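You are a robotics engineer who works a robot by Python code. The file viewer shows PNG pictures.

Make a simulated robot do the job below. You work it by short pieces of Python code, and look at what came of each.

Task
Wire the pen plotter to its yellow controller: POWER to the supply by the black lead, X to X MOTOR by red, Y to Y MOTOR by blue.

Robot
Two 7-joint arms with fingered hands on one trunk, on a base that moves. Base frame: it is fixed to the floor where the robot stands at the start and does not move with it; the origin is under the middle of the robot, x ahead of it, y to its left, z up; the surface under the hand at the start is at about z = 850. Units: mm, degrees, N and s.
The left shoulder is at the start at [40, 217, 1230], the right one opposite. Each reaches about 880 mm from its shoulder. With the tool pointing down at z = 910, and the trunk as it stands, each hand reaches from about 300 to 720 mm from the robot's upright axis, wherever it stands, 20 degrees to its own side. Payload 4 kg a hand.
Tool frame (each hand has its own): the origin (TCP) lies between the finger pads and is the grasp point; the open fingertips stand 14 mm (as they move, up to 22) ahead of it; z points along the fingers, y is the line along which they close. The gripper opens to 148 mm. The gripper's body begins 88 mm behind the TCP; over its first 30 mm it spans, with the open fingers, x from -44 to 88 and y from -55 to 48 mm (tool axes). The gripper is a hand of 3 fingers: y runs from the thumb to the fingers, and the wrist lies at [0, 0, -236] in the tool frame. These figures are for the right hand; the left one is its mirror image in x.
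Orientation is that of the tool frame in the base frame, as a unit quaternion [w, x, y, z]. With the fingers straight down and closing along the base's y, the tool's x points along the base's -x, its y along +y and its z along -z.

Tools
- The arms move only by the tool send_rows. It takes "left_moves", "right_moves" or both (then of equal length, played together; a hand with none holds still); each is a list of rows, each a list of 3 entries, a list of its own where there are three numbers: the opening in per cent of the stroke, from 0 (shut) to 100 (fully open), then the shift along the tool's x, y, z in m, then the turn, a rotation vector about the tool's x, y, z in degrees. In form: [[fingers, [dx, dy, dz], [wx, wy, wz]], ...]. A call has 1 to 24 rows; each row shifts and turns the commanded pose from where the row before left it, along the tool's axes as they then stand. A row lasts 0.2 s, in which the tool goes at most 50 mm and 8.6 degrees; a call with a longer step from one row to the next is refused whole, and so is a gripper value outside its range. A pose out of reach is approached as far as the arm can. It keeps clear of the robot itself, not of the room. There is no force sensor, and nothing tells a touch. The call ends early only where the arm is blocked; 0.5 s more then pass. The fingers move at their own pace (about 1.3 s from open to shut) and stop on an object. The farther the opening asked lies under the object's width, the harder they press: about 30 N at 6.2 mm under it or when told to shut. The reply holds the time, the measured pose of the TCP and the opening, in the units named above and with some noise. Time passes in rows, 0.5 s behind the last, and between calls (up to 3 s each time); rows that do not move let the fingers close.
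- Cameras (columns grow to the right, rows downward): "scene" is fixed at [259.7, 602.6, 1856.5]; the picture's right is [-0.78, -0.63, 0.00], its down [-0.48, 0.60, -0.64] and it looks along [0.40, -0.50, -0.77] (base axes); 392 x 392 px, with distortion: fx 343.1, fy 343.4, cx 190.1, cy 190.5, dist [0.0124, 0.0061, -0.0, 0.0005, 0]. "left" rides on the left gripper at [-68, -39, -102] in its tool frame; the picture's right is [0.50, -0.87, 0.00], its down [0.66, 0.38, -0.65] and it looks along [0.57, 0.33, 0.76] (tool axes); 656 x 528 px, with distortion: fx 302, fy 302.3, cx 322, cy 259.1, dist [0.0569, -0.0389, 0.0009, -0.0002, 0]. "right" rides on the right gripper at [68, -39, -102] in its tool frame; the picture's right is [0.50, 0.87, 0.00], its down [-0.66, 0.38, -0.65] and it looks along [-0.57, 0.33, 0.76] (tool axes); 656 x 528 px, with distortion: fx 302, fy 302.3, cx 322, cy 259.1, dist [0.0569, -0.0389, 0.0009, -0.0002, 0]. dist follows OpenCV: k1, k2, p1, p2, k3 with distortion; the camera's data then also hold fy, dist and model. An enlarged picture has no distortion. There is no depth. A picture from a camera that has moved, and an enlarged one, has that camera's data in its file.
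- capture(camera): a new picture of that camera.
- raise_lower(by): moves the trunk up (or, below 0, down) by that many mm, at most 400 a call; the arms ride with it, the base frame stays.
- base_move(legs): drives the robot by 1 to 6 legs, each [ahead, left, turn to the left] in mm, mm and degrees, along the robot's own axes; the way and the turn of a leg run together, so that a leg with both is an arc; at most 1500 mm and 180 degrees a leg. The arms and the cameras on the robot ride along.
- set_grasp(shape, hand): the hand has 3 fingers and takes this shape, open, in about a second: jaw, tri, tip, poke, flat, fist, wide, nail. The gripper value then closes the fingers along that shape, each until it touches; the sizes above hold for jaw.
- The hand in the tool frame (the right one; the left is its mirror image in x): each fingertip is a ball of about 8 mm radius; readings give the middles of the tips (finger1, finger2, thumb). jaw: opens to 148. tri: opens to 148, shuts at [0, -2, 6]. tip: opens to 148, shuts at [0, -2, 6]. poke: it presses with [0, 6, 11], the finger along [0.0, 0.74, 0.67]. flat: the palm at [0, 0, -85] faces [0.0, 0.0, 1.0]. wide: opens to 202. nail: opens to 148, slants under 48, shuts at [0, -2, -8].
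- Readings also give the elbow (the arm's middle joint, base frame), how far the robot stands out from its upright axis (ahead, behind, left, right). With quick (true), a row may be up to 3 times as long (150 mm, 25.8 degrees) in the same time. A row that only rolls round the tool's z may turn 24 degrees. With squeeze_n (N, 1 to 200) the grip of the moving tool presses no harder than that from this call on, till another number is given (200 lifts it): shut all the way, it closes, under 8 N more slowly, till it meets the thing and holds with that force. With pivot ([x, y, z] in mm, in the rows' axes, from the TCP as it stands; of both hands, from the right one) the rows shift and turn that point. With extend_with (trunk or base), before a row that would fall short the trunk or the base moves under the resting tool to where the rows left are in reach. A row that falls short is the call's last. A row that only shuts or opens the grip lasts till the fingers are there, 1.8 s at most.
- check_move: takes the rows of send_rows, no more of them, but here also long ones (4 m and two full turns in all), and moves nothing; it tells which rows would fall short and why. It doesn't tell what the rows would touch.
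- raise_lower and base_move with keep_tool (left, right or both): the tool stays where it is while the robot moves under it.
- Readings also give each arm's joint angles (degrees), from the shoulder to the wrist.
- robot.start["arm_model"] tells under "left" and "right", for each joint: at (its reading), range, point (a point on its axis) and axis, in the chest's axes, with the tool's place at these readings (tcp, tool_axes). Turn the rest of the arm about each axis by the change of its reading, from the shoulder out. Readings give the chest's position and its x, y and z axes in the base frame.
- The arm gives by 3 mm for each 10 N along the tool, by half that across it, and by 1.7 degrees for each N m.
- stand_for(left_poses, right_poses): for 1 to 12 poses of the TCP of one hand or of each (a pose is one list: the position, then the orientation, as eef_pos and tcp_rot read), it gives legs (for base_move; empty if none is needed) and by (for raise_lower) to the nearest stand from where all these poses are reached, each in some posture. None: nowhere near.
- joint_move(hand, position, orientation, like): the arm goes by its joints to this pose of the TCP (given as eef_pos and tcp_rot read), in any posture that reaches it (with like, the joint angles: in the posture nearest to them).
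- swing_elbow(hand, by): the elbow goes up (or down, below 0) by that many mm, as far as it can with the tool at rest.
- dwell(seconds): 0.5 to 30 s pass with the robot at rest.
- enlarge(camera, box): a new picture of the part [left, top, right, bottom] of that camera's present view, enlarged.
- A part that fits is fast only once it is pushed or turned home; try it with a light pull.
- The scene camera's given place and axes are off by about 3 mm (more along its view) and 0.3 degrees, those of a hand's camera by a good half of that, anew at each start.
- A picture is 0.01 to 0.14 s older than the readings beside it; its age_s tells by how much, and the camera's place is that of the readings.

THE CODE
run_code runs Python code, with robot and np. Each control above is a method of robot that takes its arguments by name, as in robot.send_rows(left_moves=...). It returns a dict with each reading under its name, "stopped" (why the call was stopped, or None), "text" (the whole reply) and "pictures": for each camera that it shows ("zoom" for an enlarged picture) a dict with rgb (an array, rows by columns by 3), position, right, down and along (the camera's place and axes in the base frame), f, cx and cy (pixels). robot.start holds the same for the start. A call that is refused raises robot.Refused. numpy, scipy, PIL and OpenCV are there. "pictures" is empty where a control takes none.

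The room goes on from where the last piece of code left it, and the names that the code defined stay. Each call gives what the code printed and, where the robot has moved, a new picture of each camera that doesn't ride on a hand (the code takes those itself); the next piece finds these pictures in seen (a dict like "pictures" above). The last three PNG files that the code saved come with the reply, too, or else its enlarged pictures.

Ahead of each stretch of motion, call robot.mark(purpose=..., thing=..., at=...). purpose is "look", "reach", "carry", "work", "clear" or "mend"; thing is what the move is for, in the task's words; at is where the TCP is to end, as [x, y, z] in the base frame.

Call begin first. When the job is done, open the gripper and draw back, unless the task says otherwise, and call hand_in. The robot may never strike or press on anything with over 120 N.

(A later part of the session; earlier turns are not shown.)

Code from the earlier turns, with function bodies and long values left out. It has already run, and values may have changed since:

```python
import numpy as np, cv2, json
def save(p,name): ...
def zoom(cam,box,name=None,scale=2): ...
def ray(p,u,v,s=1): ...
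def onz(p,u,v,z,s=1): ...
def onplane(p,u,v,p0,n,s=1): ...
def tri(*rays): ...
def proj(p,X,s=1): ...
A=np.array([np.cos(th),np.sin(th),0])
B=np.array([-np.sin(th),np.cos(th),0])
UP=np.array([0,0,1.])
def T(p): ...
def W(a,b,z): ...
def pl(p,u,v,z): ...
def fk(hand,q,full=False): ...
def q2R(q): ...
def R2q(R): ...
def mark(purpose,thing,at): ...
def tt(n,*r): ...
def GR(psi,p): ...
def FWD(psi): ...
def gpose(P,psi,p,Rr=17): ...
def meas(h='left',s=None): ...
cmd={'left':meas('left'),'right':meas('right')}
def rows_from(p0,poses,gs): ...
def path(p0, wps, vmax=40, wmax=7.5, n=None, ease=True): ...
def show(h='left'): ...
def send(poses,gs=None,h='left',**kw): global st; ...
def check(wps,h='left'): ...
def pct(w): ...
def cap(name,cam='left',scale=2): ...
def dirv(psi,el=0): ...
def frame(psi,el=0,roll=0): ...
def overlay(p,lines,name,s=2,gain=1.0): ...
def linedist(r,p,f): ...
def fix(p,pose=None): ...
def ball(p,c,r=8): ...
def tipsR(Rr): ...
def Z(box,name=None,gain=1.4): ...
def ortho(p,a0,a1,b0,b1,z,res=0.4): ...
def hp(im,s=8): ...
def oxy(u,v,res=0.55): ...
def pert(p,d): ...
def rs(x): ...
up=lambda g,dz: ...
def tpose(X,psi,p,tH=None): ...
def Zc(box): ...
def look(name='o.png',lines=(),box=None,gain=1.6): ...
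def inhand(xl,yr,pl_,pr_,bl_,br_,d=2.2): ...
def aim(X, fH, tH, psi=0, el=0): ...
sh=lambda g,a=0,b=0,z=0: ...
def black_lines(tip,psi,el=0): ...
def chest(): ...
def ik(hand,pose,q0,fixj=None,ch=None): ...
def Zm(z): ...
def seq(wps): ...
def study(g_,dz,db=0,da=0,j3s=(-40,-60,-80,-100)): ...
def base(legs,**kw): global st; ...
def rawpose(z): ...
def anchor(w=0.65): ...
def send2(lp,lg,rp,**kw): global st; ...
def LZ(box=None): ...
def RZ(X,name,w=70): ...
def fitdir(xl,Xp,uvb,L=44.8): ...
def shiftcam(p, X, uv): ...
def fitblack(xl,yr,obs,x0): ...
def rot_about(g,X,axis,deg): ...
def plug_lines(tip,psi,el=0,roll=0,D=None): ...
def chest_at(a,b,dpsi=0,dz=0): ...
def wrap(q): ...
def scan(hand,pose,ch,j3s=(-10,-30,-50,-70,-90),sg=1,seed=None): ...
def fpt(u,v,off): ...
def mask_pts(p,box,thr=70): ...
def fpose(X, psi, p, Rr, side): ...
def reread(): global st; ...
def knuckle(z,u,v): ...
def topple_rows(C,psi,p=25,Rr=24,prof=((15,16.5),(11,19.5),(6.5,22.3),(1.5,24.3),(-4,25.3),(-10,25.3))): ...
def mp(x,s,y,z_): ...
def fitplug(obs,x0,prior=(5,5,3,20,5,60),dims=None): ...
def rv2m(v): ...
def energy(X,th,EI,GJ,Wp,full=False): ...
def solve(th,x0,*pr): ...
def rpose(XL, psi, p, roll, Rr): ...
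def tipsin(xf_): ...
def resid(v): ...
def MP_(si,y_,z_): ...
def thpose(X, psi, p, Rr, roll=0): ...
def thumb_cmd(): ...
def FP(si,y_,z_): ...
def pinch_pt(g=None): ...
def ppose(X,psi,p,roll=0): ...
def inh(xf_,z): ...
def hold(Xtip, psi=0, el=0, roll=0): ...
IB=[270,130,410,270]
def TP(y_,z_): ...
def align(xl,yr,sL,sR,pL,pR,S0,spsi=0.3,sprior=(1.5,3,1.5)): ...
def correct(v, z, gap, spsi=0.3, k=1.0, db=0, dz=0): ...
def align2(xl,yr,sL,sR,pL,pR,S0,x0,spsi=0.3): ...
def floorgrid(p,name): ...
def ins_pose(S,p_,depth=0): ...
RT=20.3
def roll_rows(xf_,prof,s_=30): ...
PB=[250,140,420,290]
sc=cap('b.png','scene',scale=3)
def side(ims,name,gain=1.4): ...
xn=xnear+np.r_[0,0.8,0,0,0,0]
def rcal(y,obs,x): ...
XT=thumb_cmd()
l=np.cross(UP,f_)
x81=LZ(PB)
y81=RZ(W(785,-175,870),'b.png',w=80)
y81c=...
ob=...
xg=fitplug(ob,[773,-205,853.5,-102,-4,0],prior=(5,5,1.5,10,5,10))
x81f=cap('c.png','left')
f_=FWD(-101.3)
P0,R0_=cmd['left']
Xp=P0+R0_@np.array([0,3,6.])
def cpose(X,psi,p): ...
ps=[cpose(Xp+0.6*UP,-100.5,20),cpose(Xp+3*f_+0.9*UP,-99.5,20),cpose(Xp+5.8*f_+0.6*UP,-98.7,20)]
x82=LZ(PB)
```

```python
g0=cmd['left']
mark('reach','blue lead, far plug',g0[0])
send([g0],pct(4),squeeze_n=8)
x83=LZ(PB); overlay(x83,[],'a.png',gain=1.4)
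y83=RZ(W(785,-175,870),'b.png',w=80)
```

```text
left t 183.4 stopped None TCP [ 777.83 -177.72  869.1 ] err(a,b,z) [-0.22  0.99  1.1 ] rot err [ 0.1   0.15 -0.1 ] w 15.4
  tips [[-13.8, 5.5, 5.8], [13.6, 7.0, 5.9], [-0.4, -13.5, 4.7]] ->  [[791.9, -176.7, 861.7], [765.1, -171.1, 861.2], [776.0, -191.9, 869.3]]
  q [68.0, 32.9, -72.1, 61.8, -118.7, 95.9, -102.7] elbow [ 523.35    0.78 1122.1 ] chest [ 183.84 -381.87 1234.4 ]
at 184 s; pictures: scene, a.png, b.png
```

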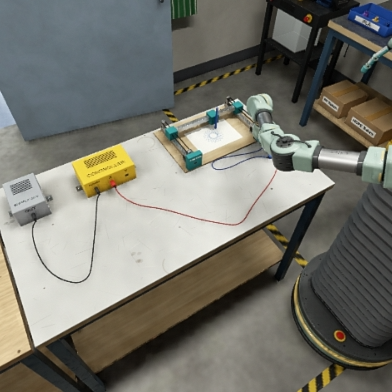

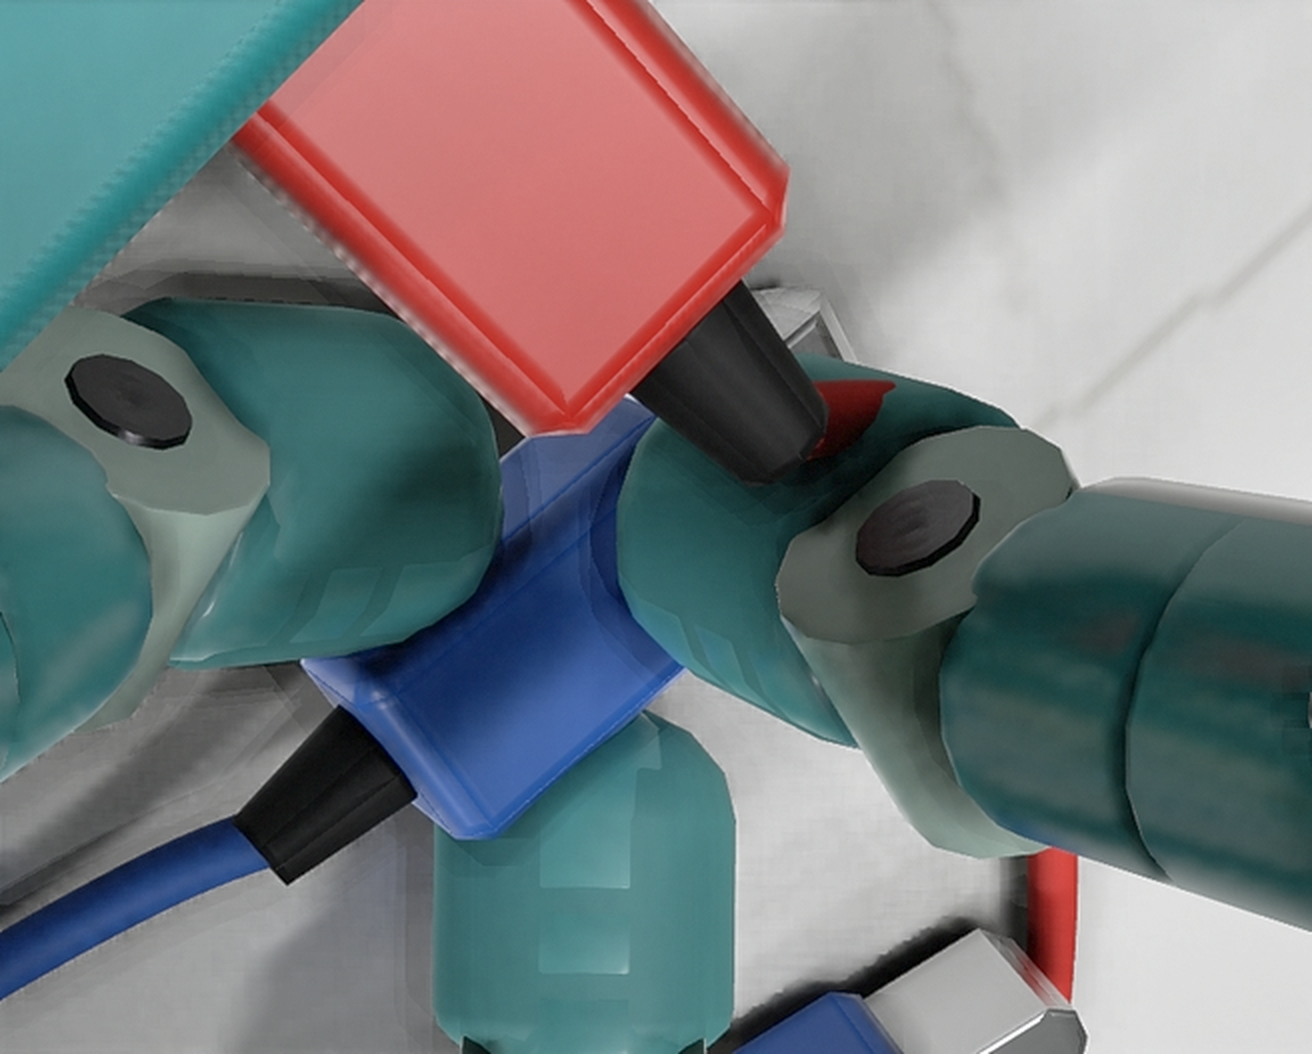

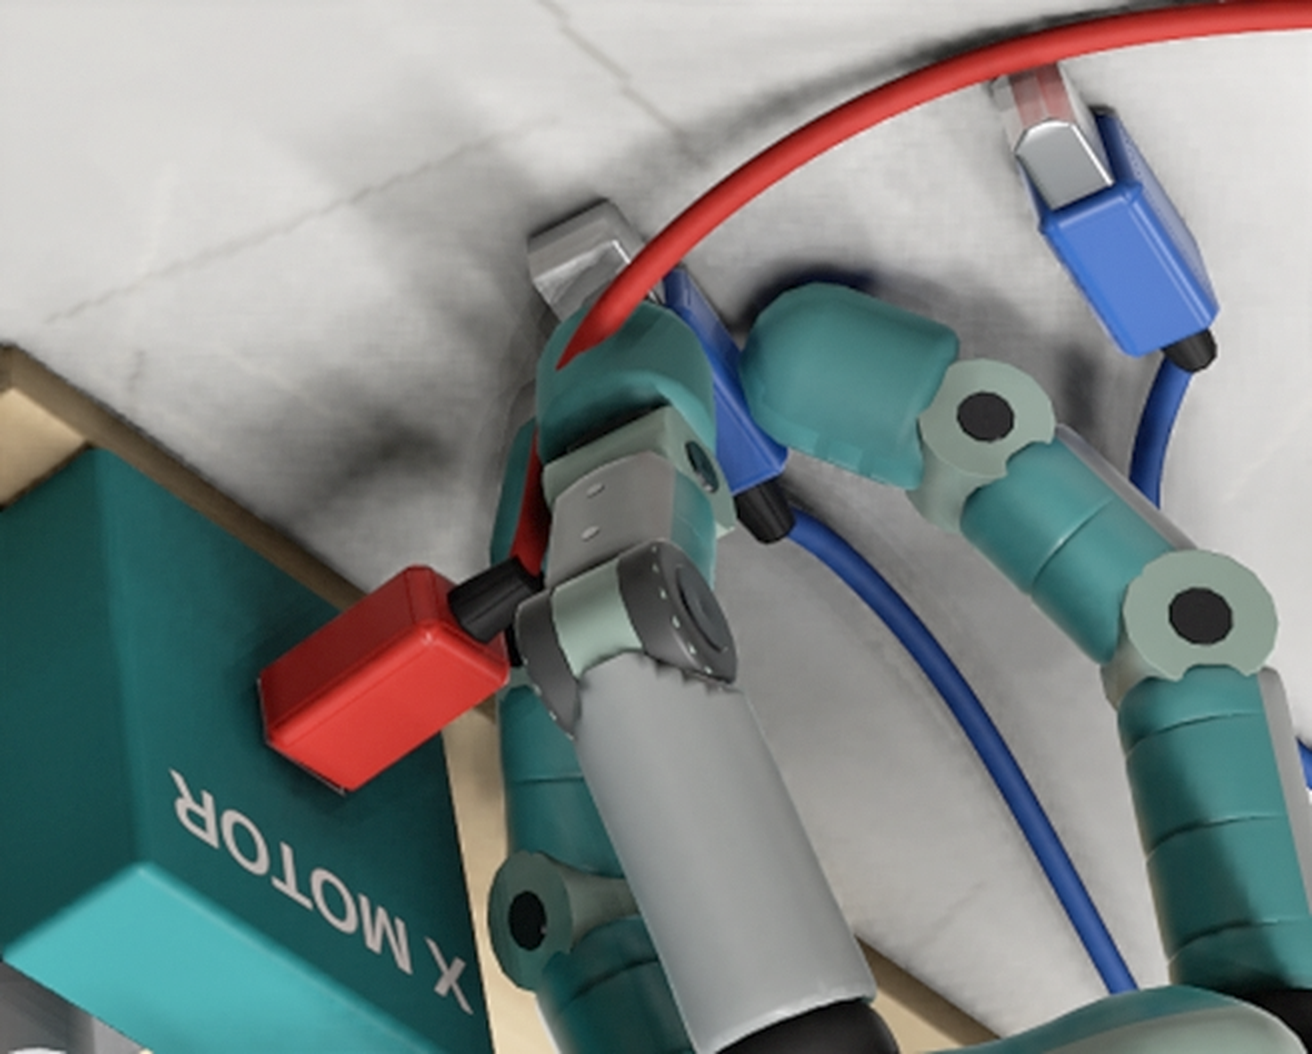

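```python
pts=[(795,470),(750,470),(700,497),(660,507),(640,495),(638,480),(665,467),(700,460),(740,452),(793,452)]
Q=np.array([T(onz(sc,u,v,851,3)) for u,v in pts]); print(Q.round()[:,:2].tolist(), np.linalg.norm(np.diff(Q,axis=0),axis=1).sum())
Xp=pinch_pt(); bk=-FWD(-95)
ps=[ppose(Xp+bk*d+UP*dz,ps_,p_) for d,dz,ps_,p_ in [(3,1.2,-98.5,23),(11,3.5,-97.5,28),(24,8,-95,33),(42,16,-91,37),(62,24,-86,40),(76,28,-83,41)]]
r=check(ps)
SY=W(906.7,404.5,888.3)
mark('carry','blue lead to Y',SY+W(-45,0,10))
if 'every row' in r['text']:
    send(ps,pct(4),squeeze_n=14)
    x84=LZ(PB); overlay(x84,[],'a.png',gain=1.4)
    y84=RZ(W(780,-130,880),'b.png',w=100)
    sc=cap('c.png','scene',scale=3)
```

```text
[[759.0, -137.0], [791.0, -83.0], [784.0, 7.0], [796.0, 64.0], [829.0, 75.0], [854.0, 61.0], [856.0, 15.0], [843.0, -35.0], [827.0, -93.0], [789.0, -157.0]] 506.8935985650428
every row is in reach
left fingertips at the last pose, as now bent (base frame): [[714.0, -369.0, 889.0], [688.0, -362.0, 889.0], [699.0, -378.0, 902.0]]
left t 185.3 stopped None TCP [786.04 -98.81 896.2 ] err(a,b,z) [ 0.4   1.38 -1.04] rot err [-0.07  0.16  0.09] w 14.5
  tips [[-12.4, 5.1, 4.3], [13.9, 6.3, 5.1], [-0.6, -11.0, 3.5]] ->  [[798.2, -96.3, 889.6], [772.0, -99.1, 888.3], [788.0, -109.2, 900.8]]
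  q [60.3, 42.0, -55.8, 53.2, -103.0, 94.7, -110.4] elbow [ 481.43   55.28 1105.1 ] chest [ 184.41 -381.98 1232.6 ]
at 185 s; pictures: scene, a.png, b.png, c.png
```

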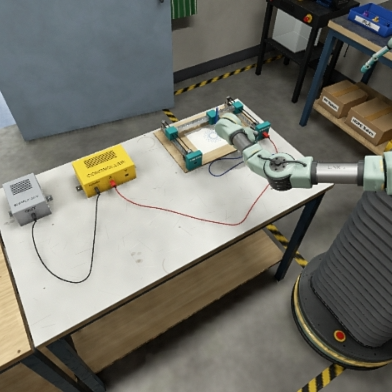

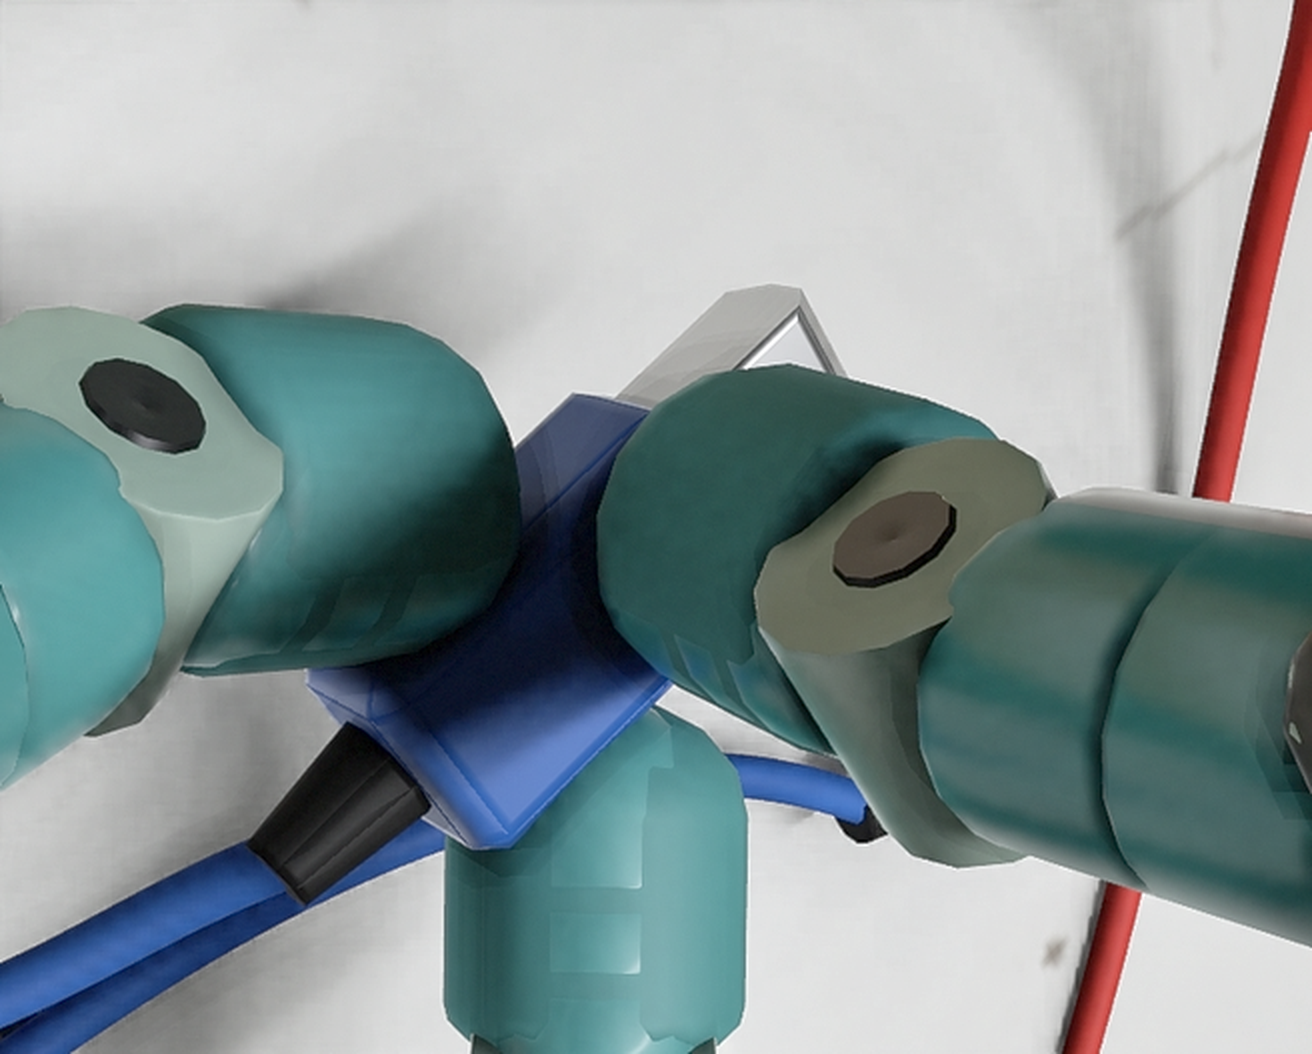

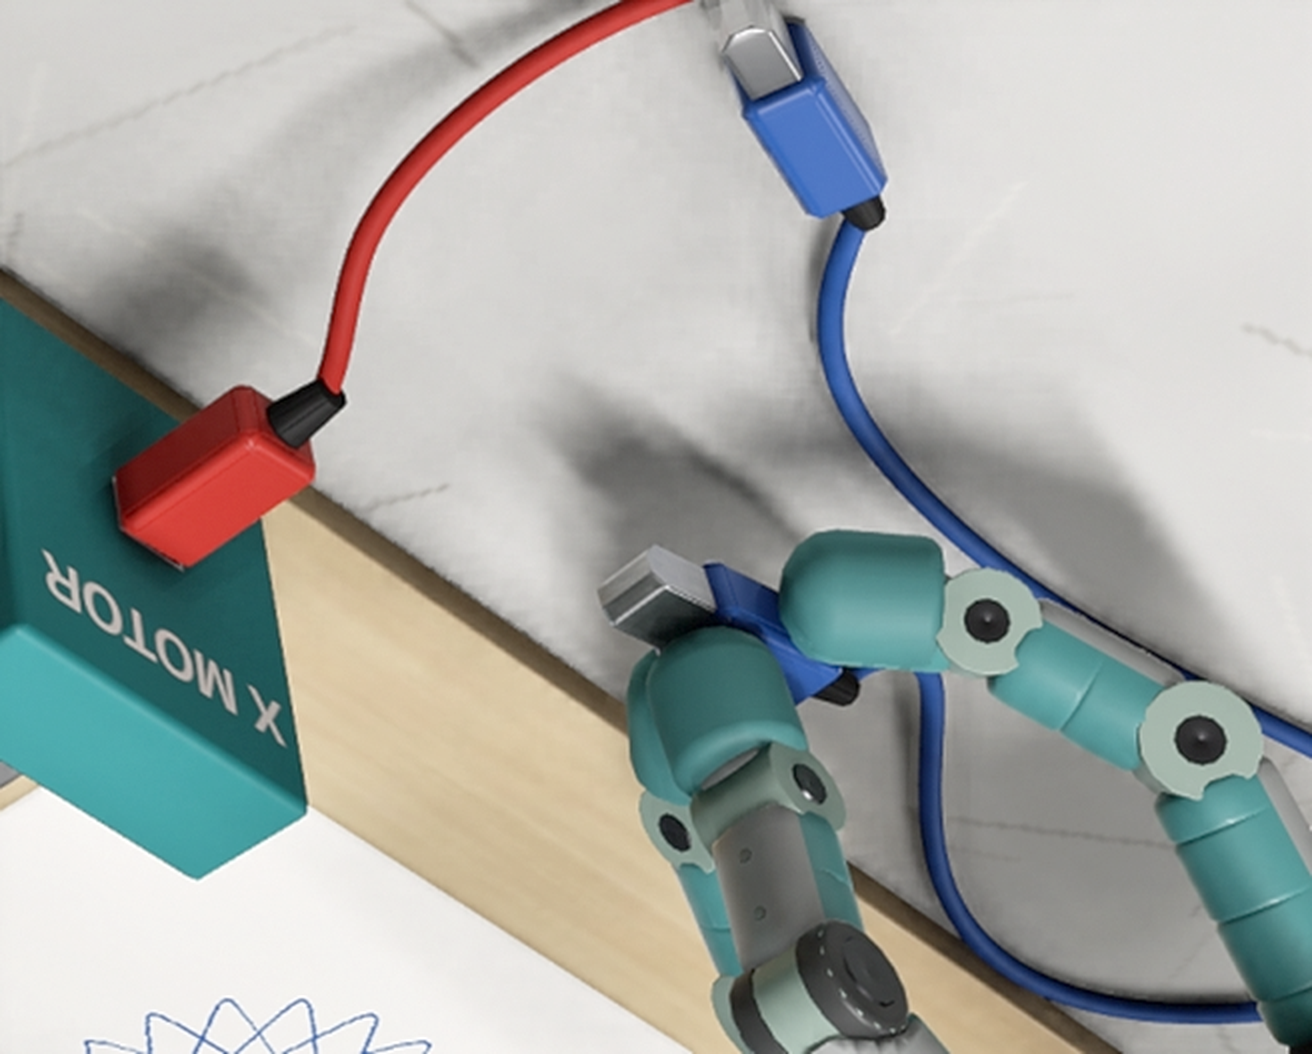

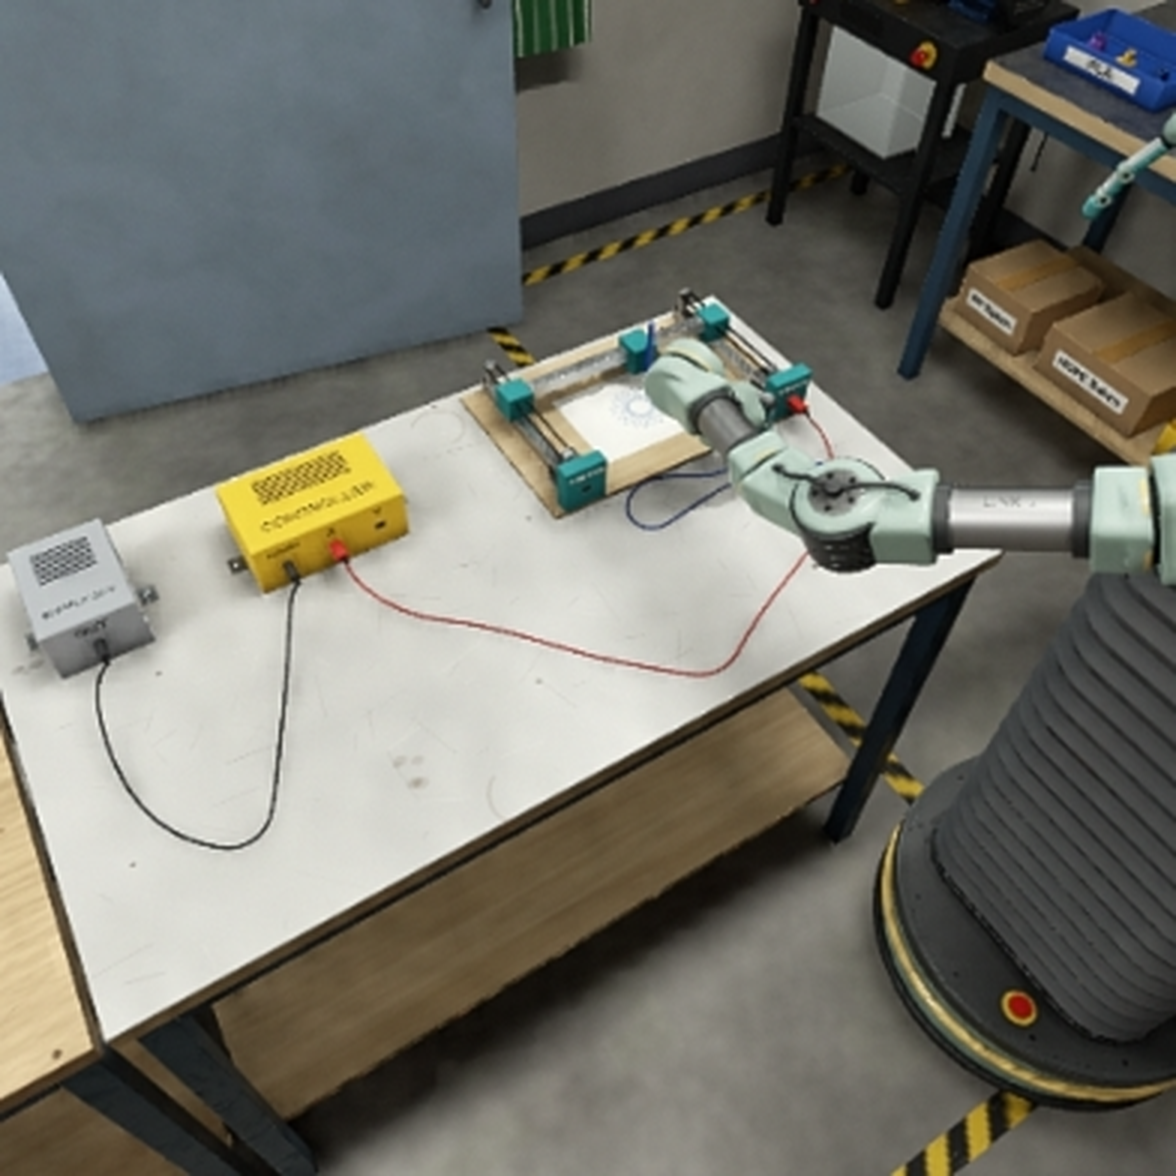

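```python
y84c=rcal(y84,[((724,46),MP_(0,1,1)),((769,30),MP_(0,-1,1)),((752,98),MP_(1,1,1)),((802,80),MP_(1,-1,1)),((869,215),MP_(2,0,0))],xn)
ob=[(x84,(799,308),FP(0,1,1)),(x84,(727,292),FP(0,1,-1)),(x84,(772,285),TP(1,-1)),(x84,(803,289),TP(1,1)),(x84,(276,874),FP(2,0,0)),(x84,(510,832),(38,-5.7,6.1)),(x84,(616,398),FP(1,1,-1)),
    (y84c,(612,625),FP(0,1,1)),(y84c,(667,584),FP(0,-1,1)),(y84c,(717,611),FP(1,-1,1)),(y84c,(660,547),FP(0,-1,-1))]
P,R=x84['cmd']; t0=T(P+R@np.array([0.3,-18,29]))
xf_=fitplug(ob,[*t0,-83,0,0],prior=(1,2,2,4,8,4))
tipsin(xf_); tH,MH=inh(xf_,x84)
wps=[hold(W(797,-80,887),-70),hold(W(802,-15,888),-52)]
ps=path(cmd['left'],wps,vmax=30,wmax=6); print(len(ps)); r=check(ps)
for X,ps_ in [(W(802,300,888),-52),(W(840,370,892),-22),(SY+W(-20,0,0),0)]:
    print(T(X),'\n   ',scan('left',hold(X,ps_),chest_at(178,-65),(-45,-60)))
g=hold(SY+W(13,0,0),0); g=rot_about(g,pinch_pt(g),B,-14); print('  pitched back\n   ',scan('left',g,chest_at(178,-65),(-40,-55)))
```

```text
right cam shift [0.2 2.7] res [-4.  7.  1. -0.  0.  0. -1. -4.  3. -2.]
fit [ 788.8 -131.2  888.4  -84.3    3.2    1.1] res px [ 2.  1.  2.  5. -1. -6.  1. -5. -7.  5.  4. -6. -1.  4.  1.  0.  3. -0.  1. -2. -3. -2.]
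L plug frame: back 33.7 left 12.9 up 2.8 | level: x 12.8 h 41.2 (axis h 38.1)
R plug frame: back 33.5 left -13.5 up 2.0 | level: x -13.5 h 39.9 (axis h 38.1)
T plug frame: back 21.2 left 1.6 up 13.6 | level: x 1.3 h 52.4 (axis h 38.8)
in hand: tip [  0.8 -19.5  26.9] f [ 0.02 -0.79  0.61] l [-1.   -0.03 -0.  ] rel pitch 37.8
8
every row is in reach
left fingertips at the last pose, as now bent (base frame): [[748.0, -258.0, 890.0], [723.0, -265.0, 890.0], [741.0, -273.0, 901.0]]
[802. 300. 888.] 
    [50, 53, -45, 65, -107, 78, -75] e[415, 428, 1095]
    [57, 56, -60, 65, -96, 70, -74] e[417, 438, 1120]
[840. 370. 892.] 
    [48, 56, -45, 71, -119, 63, -34] e[397, 441, 1098]
    [55, 59, -60, 71, -110, 56, -31] e[400, 450, 1124]
[886.7 404.5 888.3] 
    [51, 49, -45, 66, -140, 64, -7] e[431, 412, 1088]
    [58, 52, -60, 66, -132, 57, 0] e[433, 423, 1114]
  pitched back
    [45, 47, -40, 65, -140, 44, -1] e[422, 404, 1062]
    [51, 51, -55, 65, -135, 37, 8] e[425, 417, 1088]
at 185 s; pictures: scene
```

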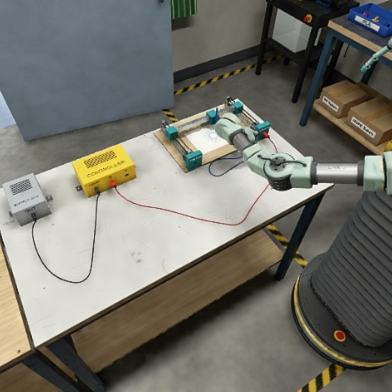

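```python
send(ps)
x85=cap('a.png','left')
y85=RZ(W(770,20,860),'b.png',w=190)
zs=zoom('scene',[150,110,290,250]); overlay(zs,[],'c.png')
```

```text
left t 187.5 stopped None TCP [783.37  11.37 896.  ] err(a,b,z) [ 0.85  1.08 -1.34] rot err [-0.24 -0.11 -0.13] w 14.4
  tips [[-12.4, 5.1, 4.3], [13.9, 6.3, 5.1], [-0.6, -11.0, 3.5]] ->  [[792.0, 20.2, 889.2], [771.3, 3.9, 888.4], [790.7, 3.4, 900.0]]
  q [49.2, 55.5, -46.1, 67.7, -104.3, 76.1, -74.4] elbow [ 411.54  116.67 1102.8 ] chest [ 184.18 -381.64 1232.6 ]
at 187 s; pictures: scene, a.png, b.png, c.png
```

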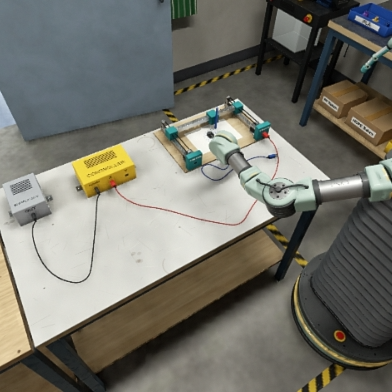

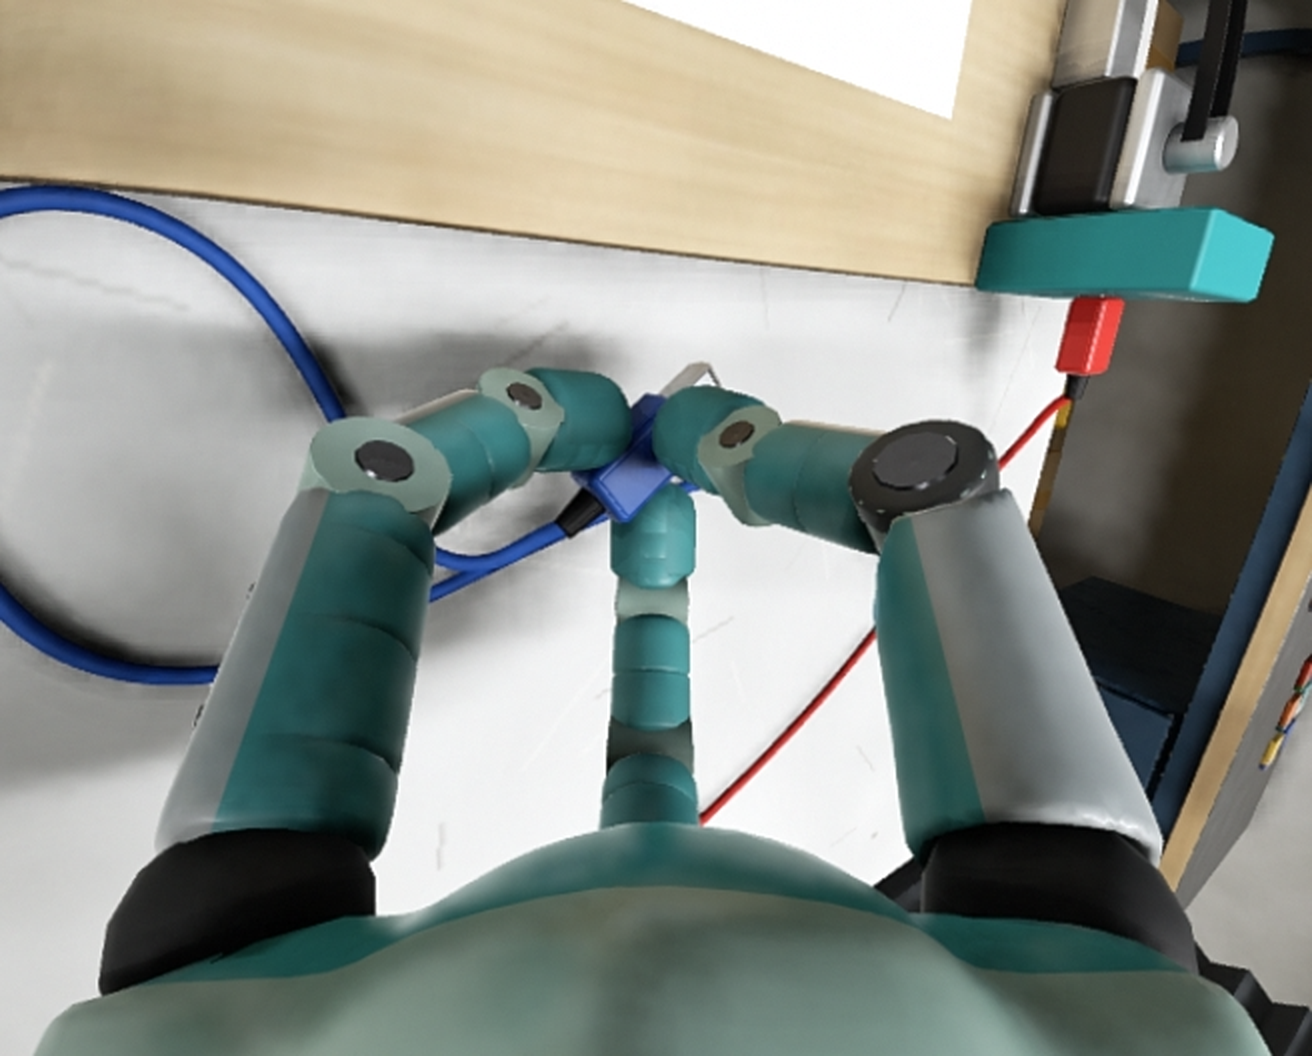

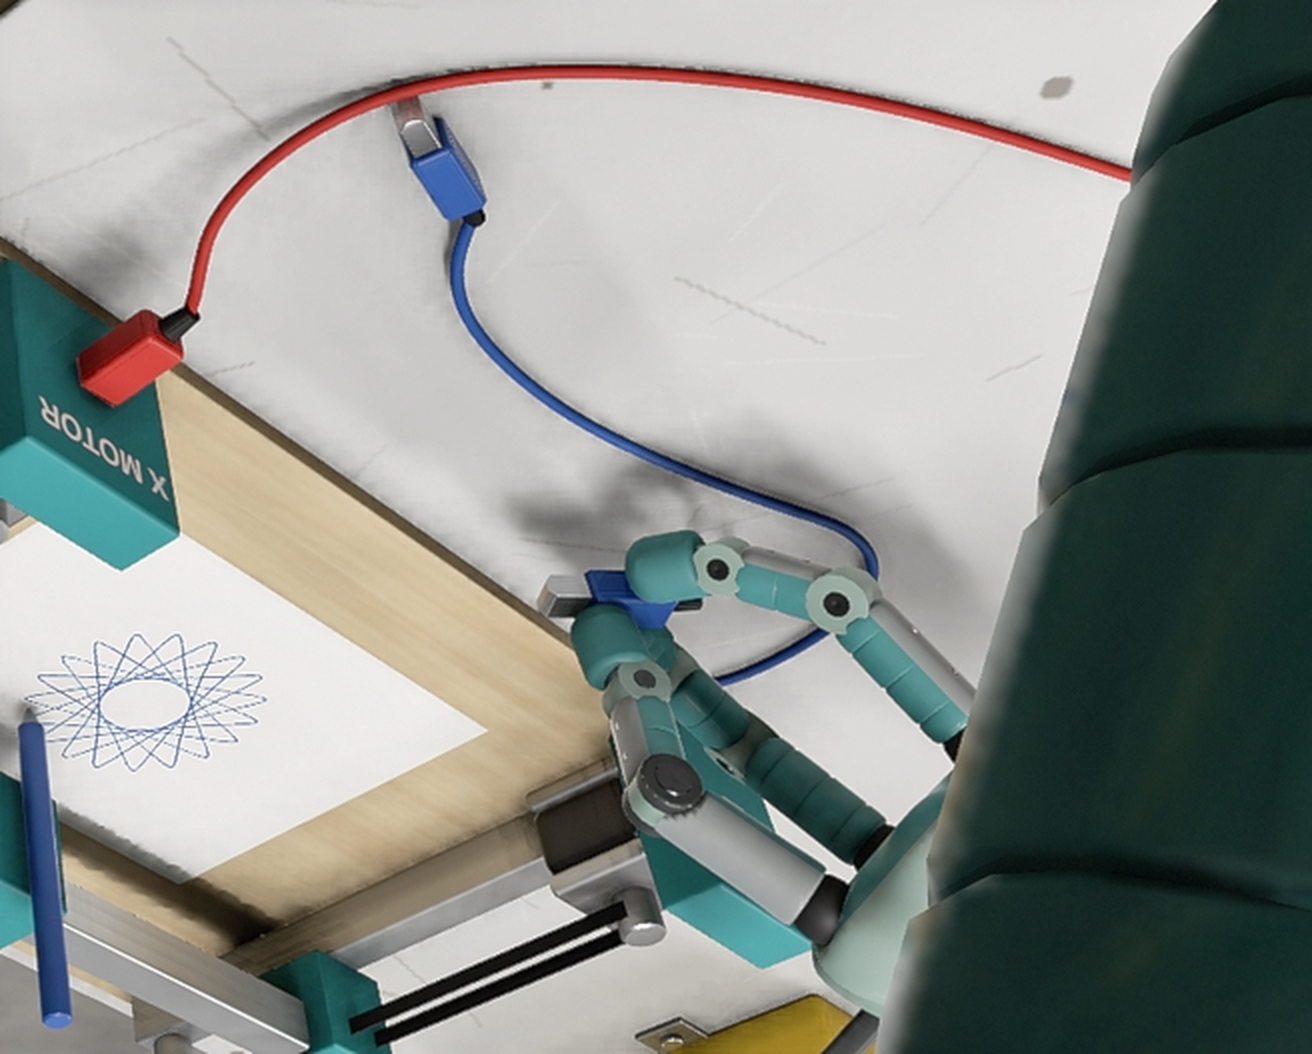

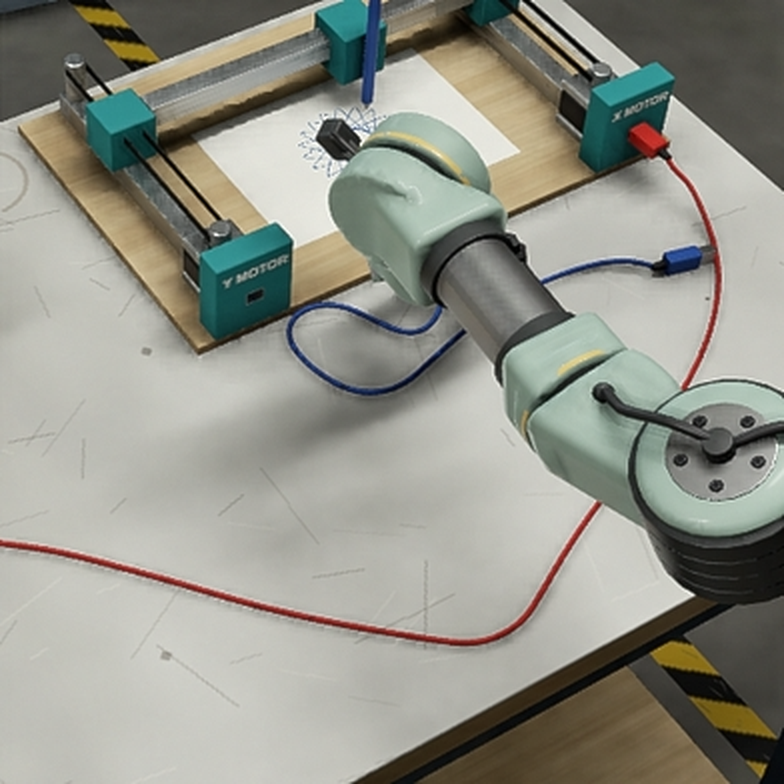

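```python
wps=[hold(W(818,-2,930),-50),hold(W(825,35,985),-44)]
ps=path(cmd['left'],wps,vmax=34,wmax=6); print(len(ps)); r=check(ps)
if 'every row' in r['text']:
    send(ps)
    zs=zoom('scene',[150,110,290,250]); overlay(zs,[],'a.png')
    y86=RZ(W(770,20,880),'b.png',w=190)
```

```text
6
every row is in reach
left fingertips at the last pose, as now bent (base frame): [[782.0, -219.0, 987.0], [759.0, -230.0, 987.0], [777.0, -235.0, 998.0]]
left t 189.4 stopped None TCP [802.08  57.17 994.1 ] err(a,b,z) [-0.11 -0.17 -0.24] rot err [-0.05  0.04 -0.09] w 14.5
  tips [[-12.4, 5.1, 4.3], [13.9, 6.3, 5.1], [-0.6, -11.0, 3.5]] ->  [[809.4, 67.1, 987.3], [791.2, 48.1, 986.5], [810.5, 50.3, 998.1]]
  q [61.3, 59.1, -48.1, 65.9, -108.2, 84.5, -68.5] elbow [ 416.76  134.19 1153.1 ] chest [ 184.24 -381.51 1232.6 ]
at 189 s; pictures: scene, a.png, b.png
```

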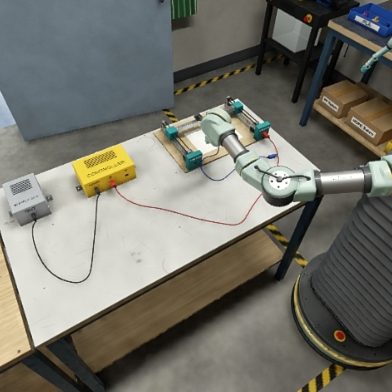

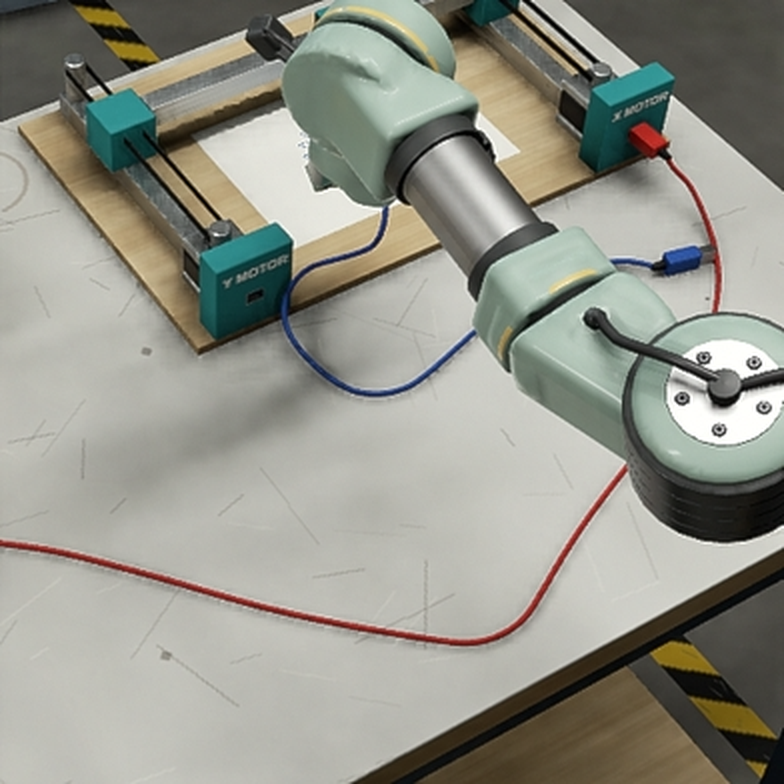

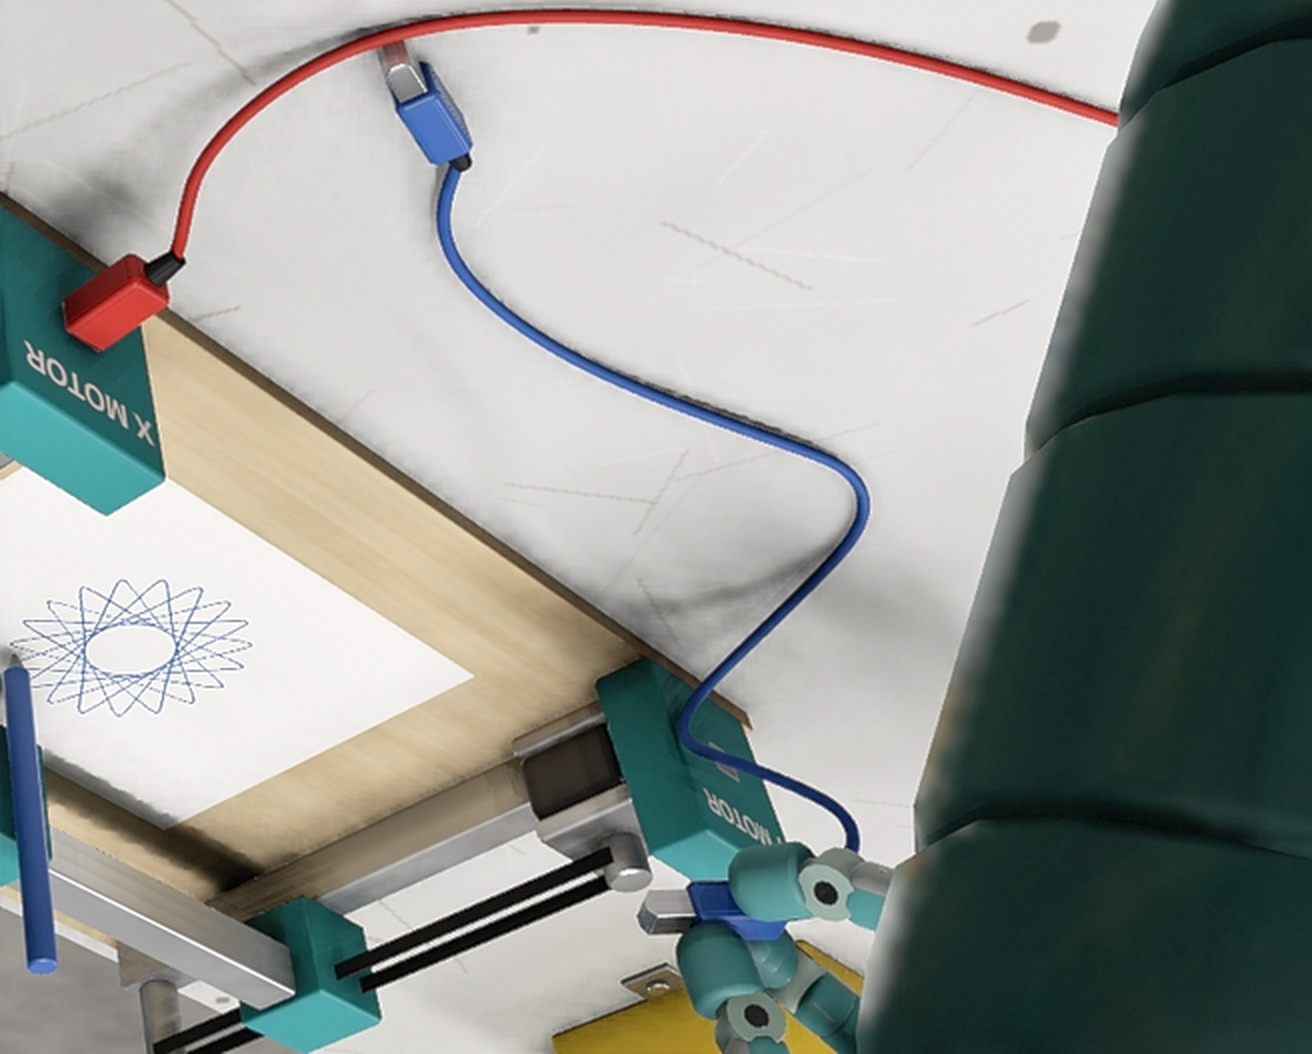

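```python
mark('carry','blue lead to Y',cmd['left'][0]+W(0,310,0))
base([[0,310,0.3]])
zs=zoom('scene',[100,100,290,290]); overlay(zs,[],'a.png')
x87=LZ(PB); overlay(x87,[],'b.png',gain=1.4)
y87=RZ(SY,'c.png',w=70)
```

```text
stopped None base [181.82 -74.92   0.  ] -20.8
left t 192.4 stopped None TCP [804.84 367.6  993.2 ] err(a,b,z) [0. 0. 0.] rot err [0. 0. 0.] w 14.5
  tips [[-12.4, 6.2, 4.6], [13.9, 6.3, 5.1], [-0.6, -11.0, 3.5]] ->  [[811.6, 378.1, 985.5], [794.0, 358.5, 985.6], [813.3, 360.8, 997.2]]
  q [61.2, 59.0, -48.0, 65.9, -108.2, 84.5, -68.4] elbow [ 419.16  439.58 1151.4 ] chest [ 187.54  -72.8  1232.7 ]
at 192 s; pictures: scene, a.png, b.png, c.png
```

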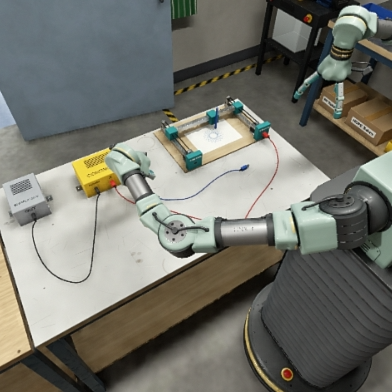

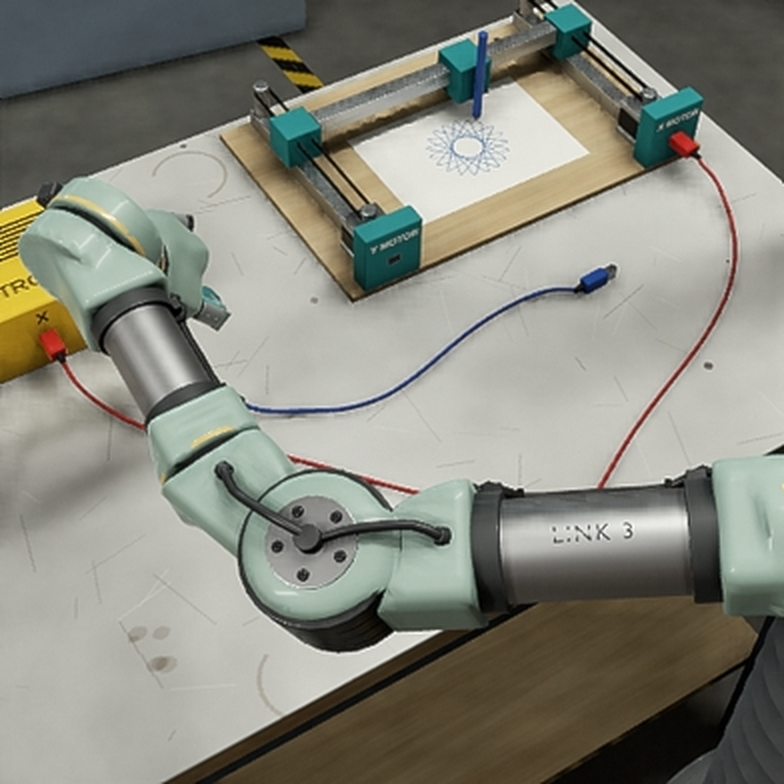

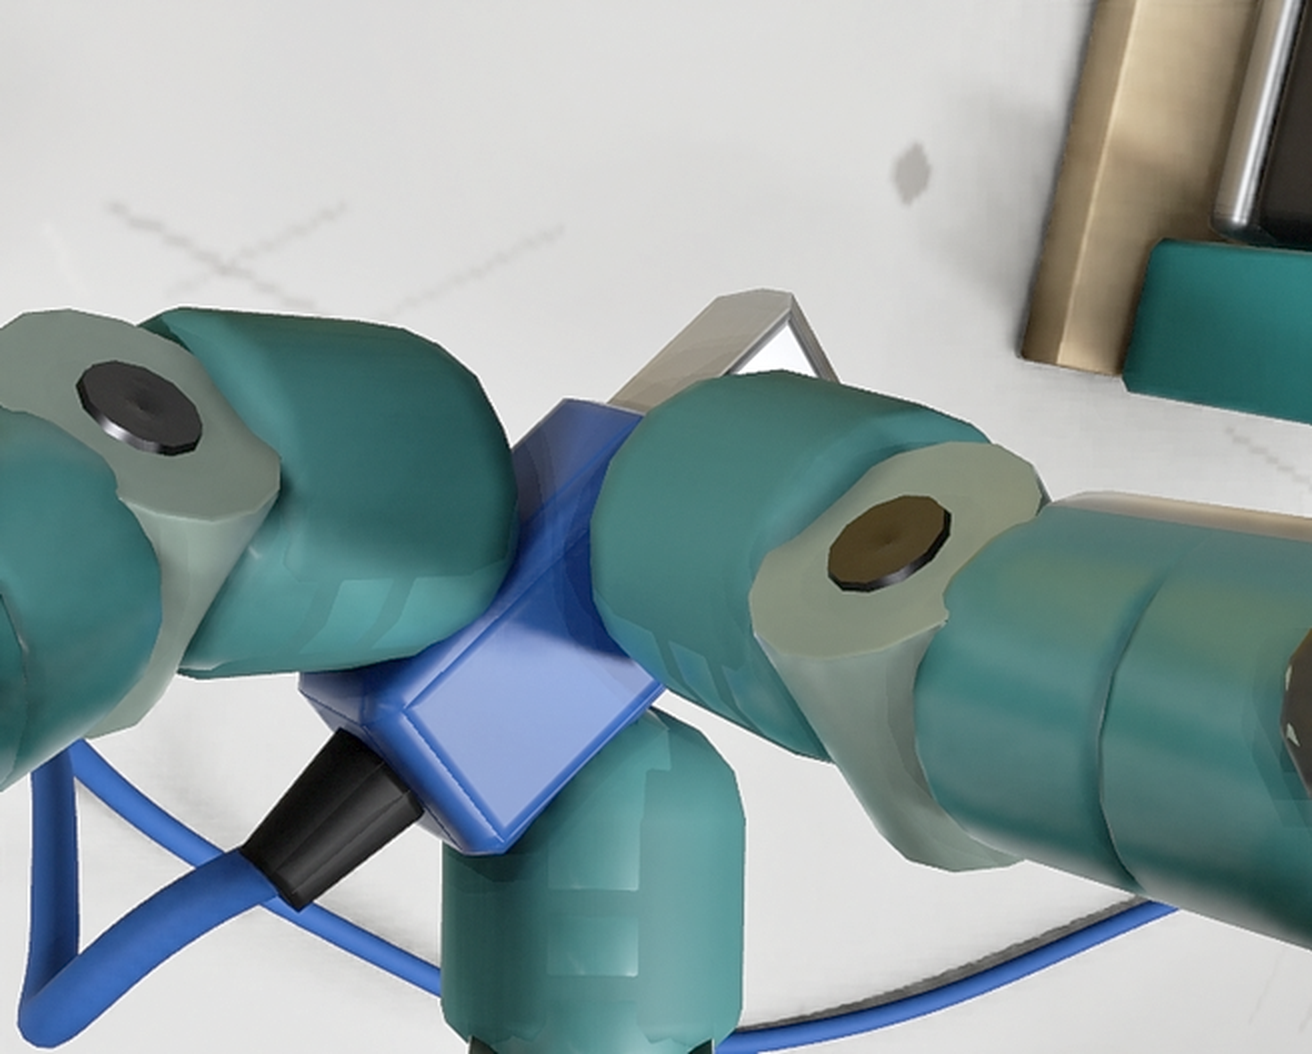

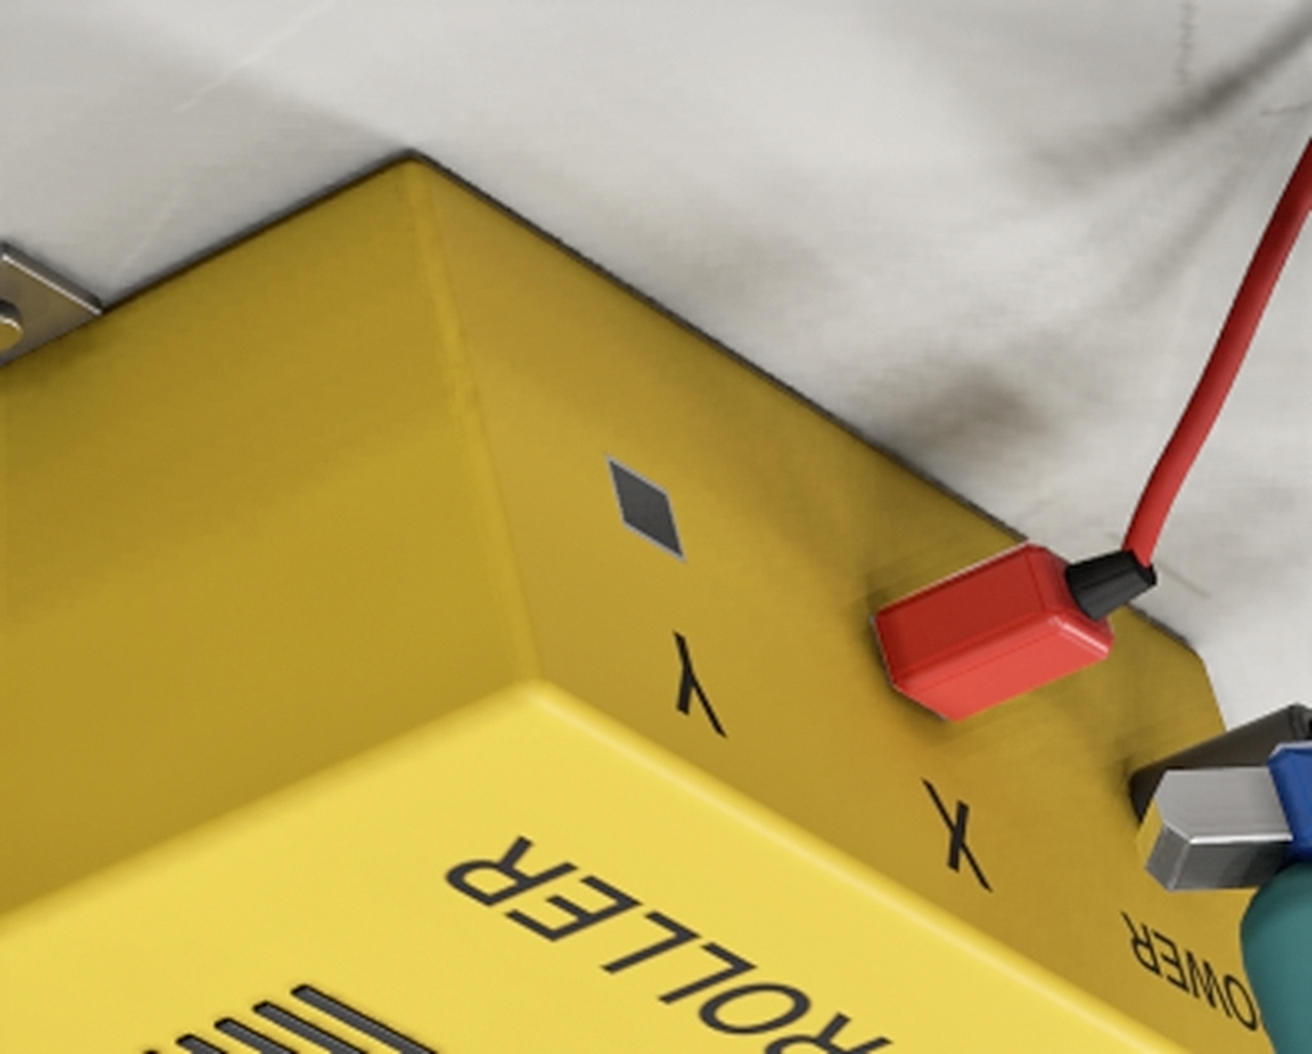

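```python
print(T(onplane(y87,646,509,SY,A,2)))
wps=[hold(W(848,383,938),-21),hold(W(877,401,897),-3),hold(SY+W(-20,0,0),0)]
ps=path(cmd['left'],wps,vmax=32,wmax=6); print(len(ps)); r=check(ps)
if 'every row' in r['text']:
    mark('carry','blue lead to Y',ps[-1][0])
    send(ps)
    x88=LZ(IB); overlay(x88,[],'a.png',gain=1.4)
    y88=RZ(SY+W(-22,0,0),'b.png',w=55)
```

```text
[906.7  400.67 885.72]
10
every row is in reach
left fingertips at the last pose, as now bent (base frame): [[944.0, 93.0, 891.0], [935.0, 69.0, 891.0], [952.0, 78.0, 902.0]]
left t 195.7 stopped None TCP [855.55 404.81 898.  ] err(a,b,z) [0.78 0.09 0.36] rot err [-0.2   0.17 -0.24] w 14.5
  tips [[-11.8, 5.0, 5.1], [13.9, 6.3, 5.1], [0.0, -9.6, 4.5]] ->  [[854.5, 416.4, 890.6], [854.0, 390.7, 890.4], [865.9, 405.1, 900.3]]
  q [50.8, 52.0, -46.2, 68.0, -137.3, 62.6, -6.5] elbow [ 424.07  413.77 1097.2 ] chest [ 187.68  -72.32 1232.7 ]
at 196 s; pictures: scene, a.png, b.png
```

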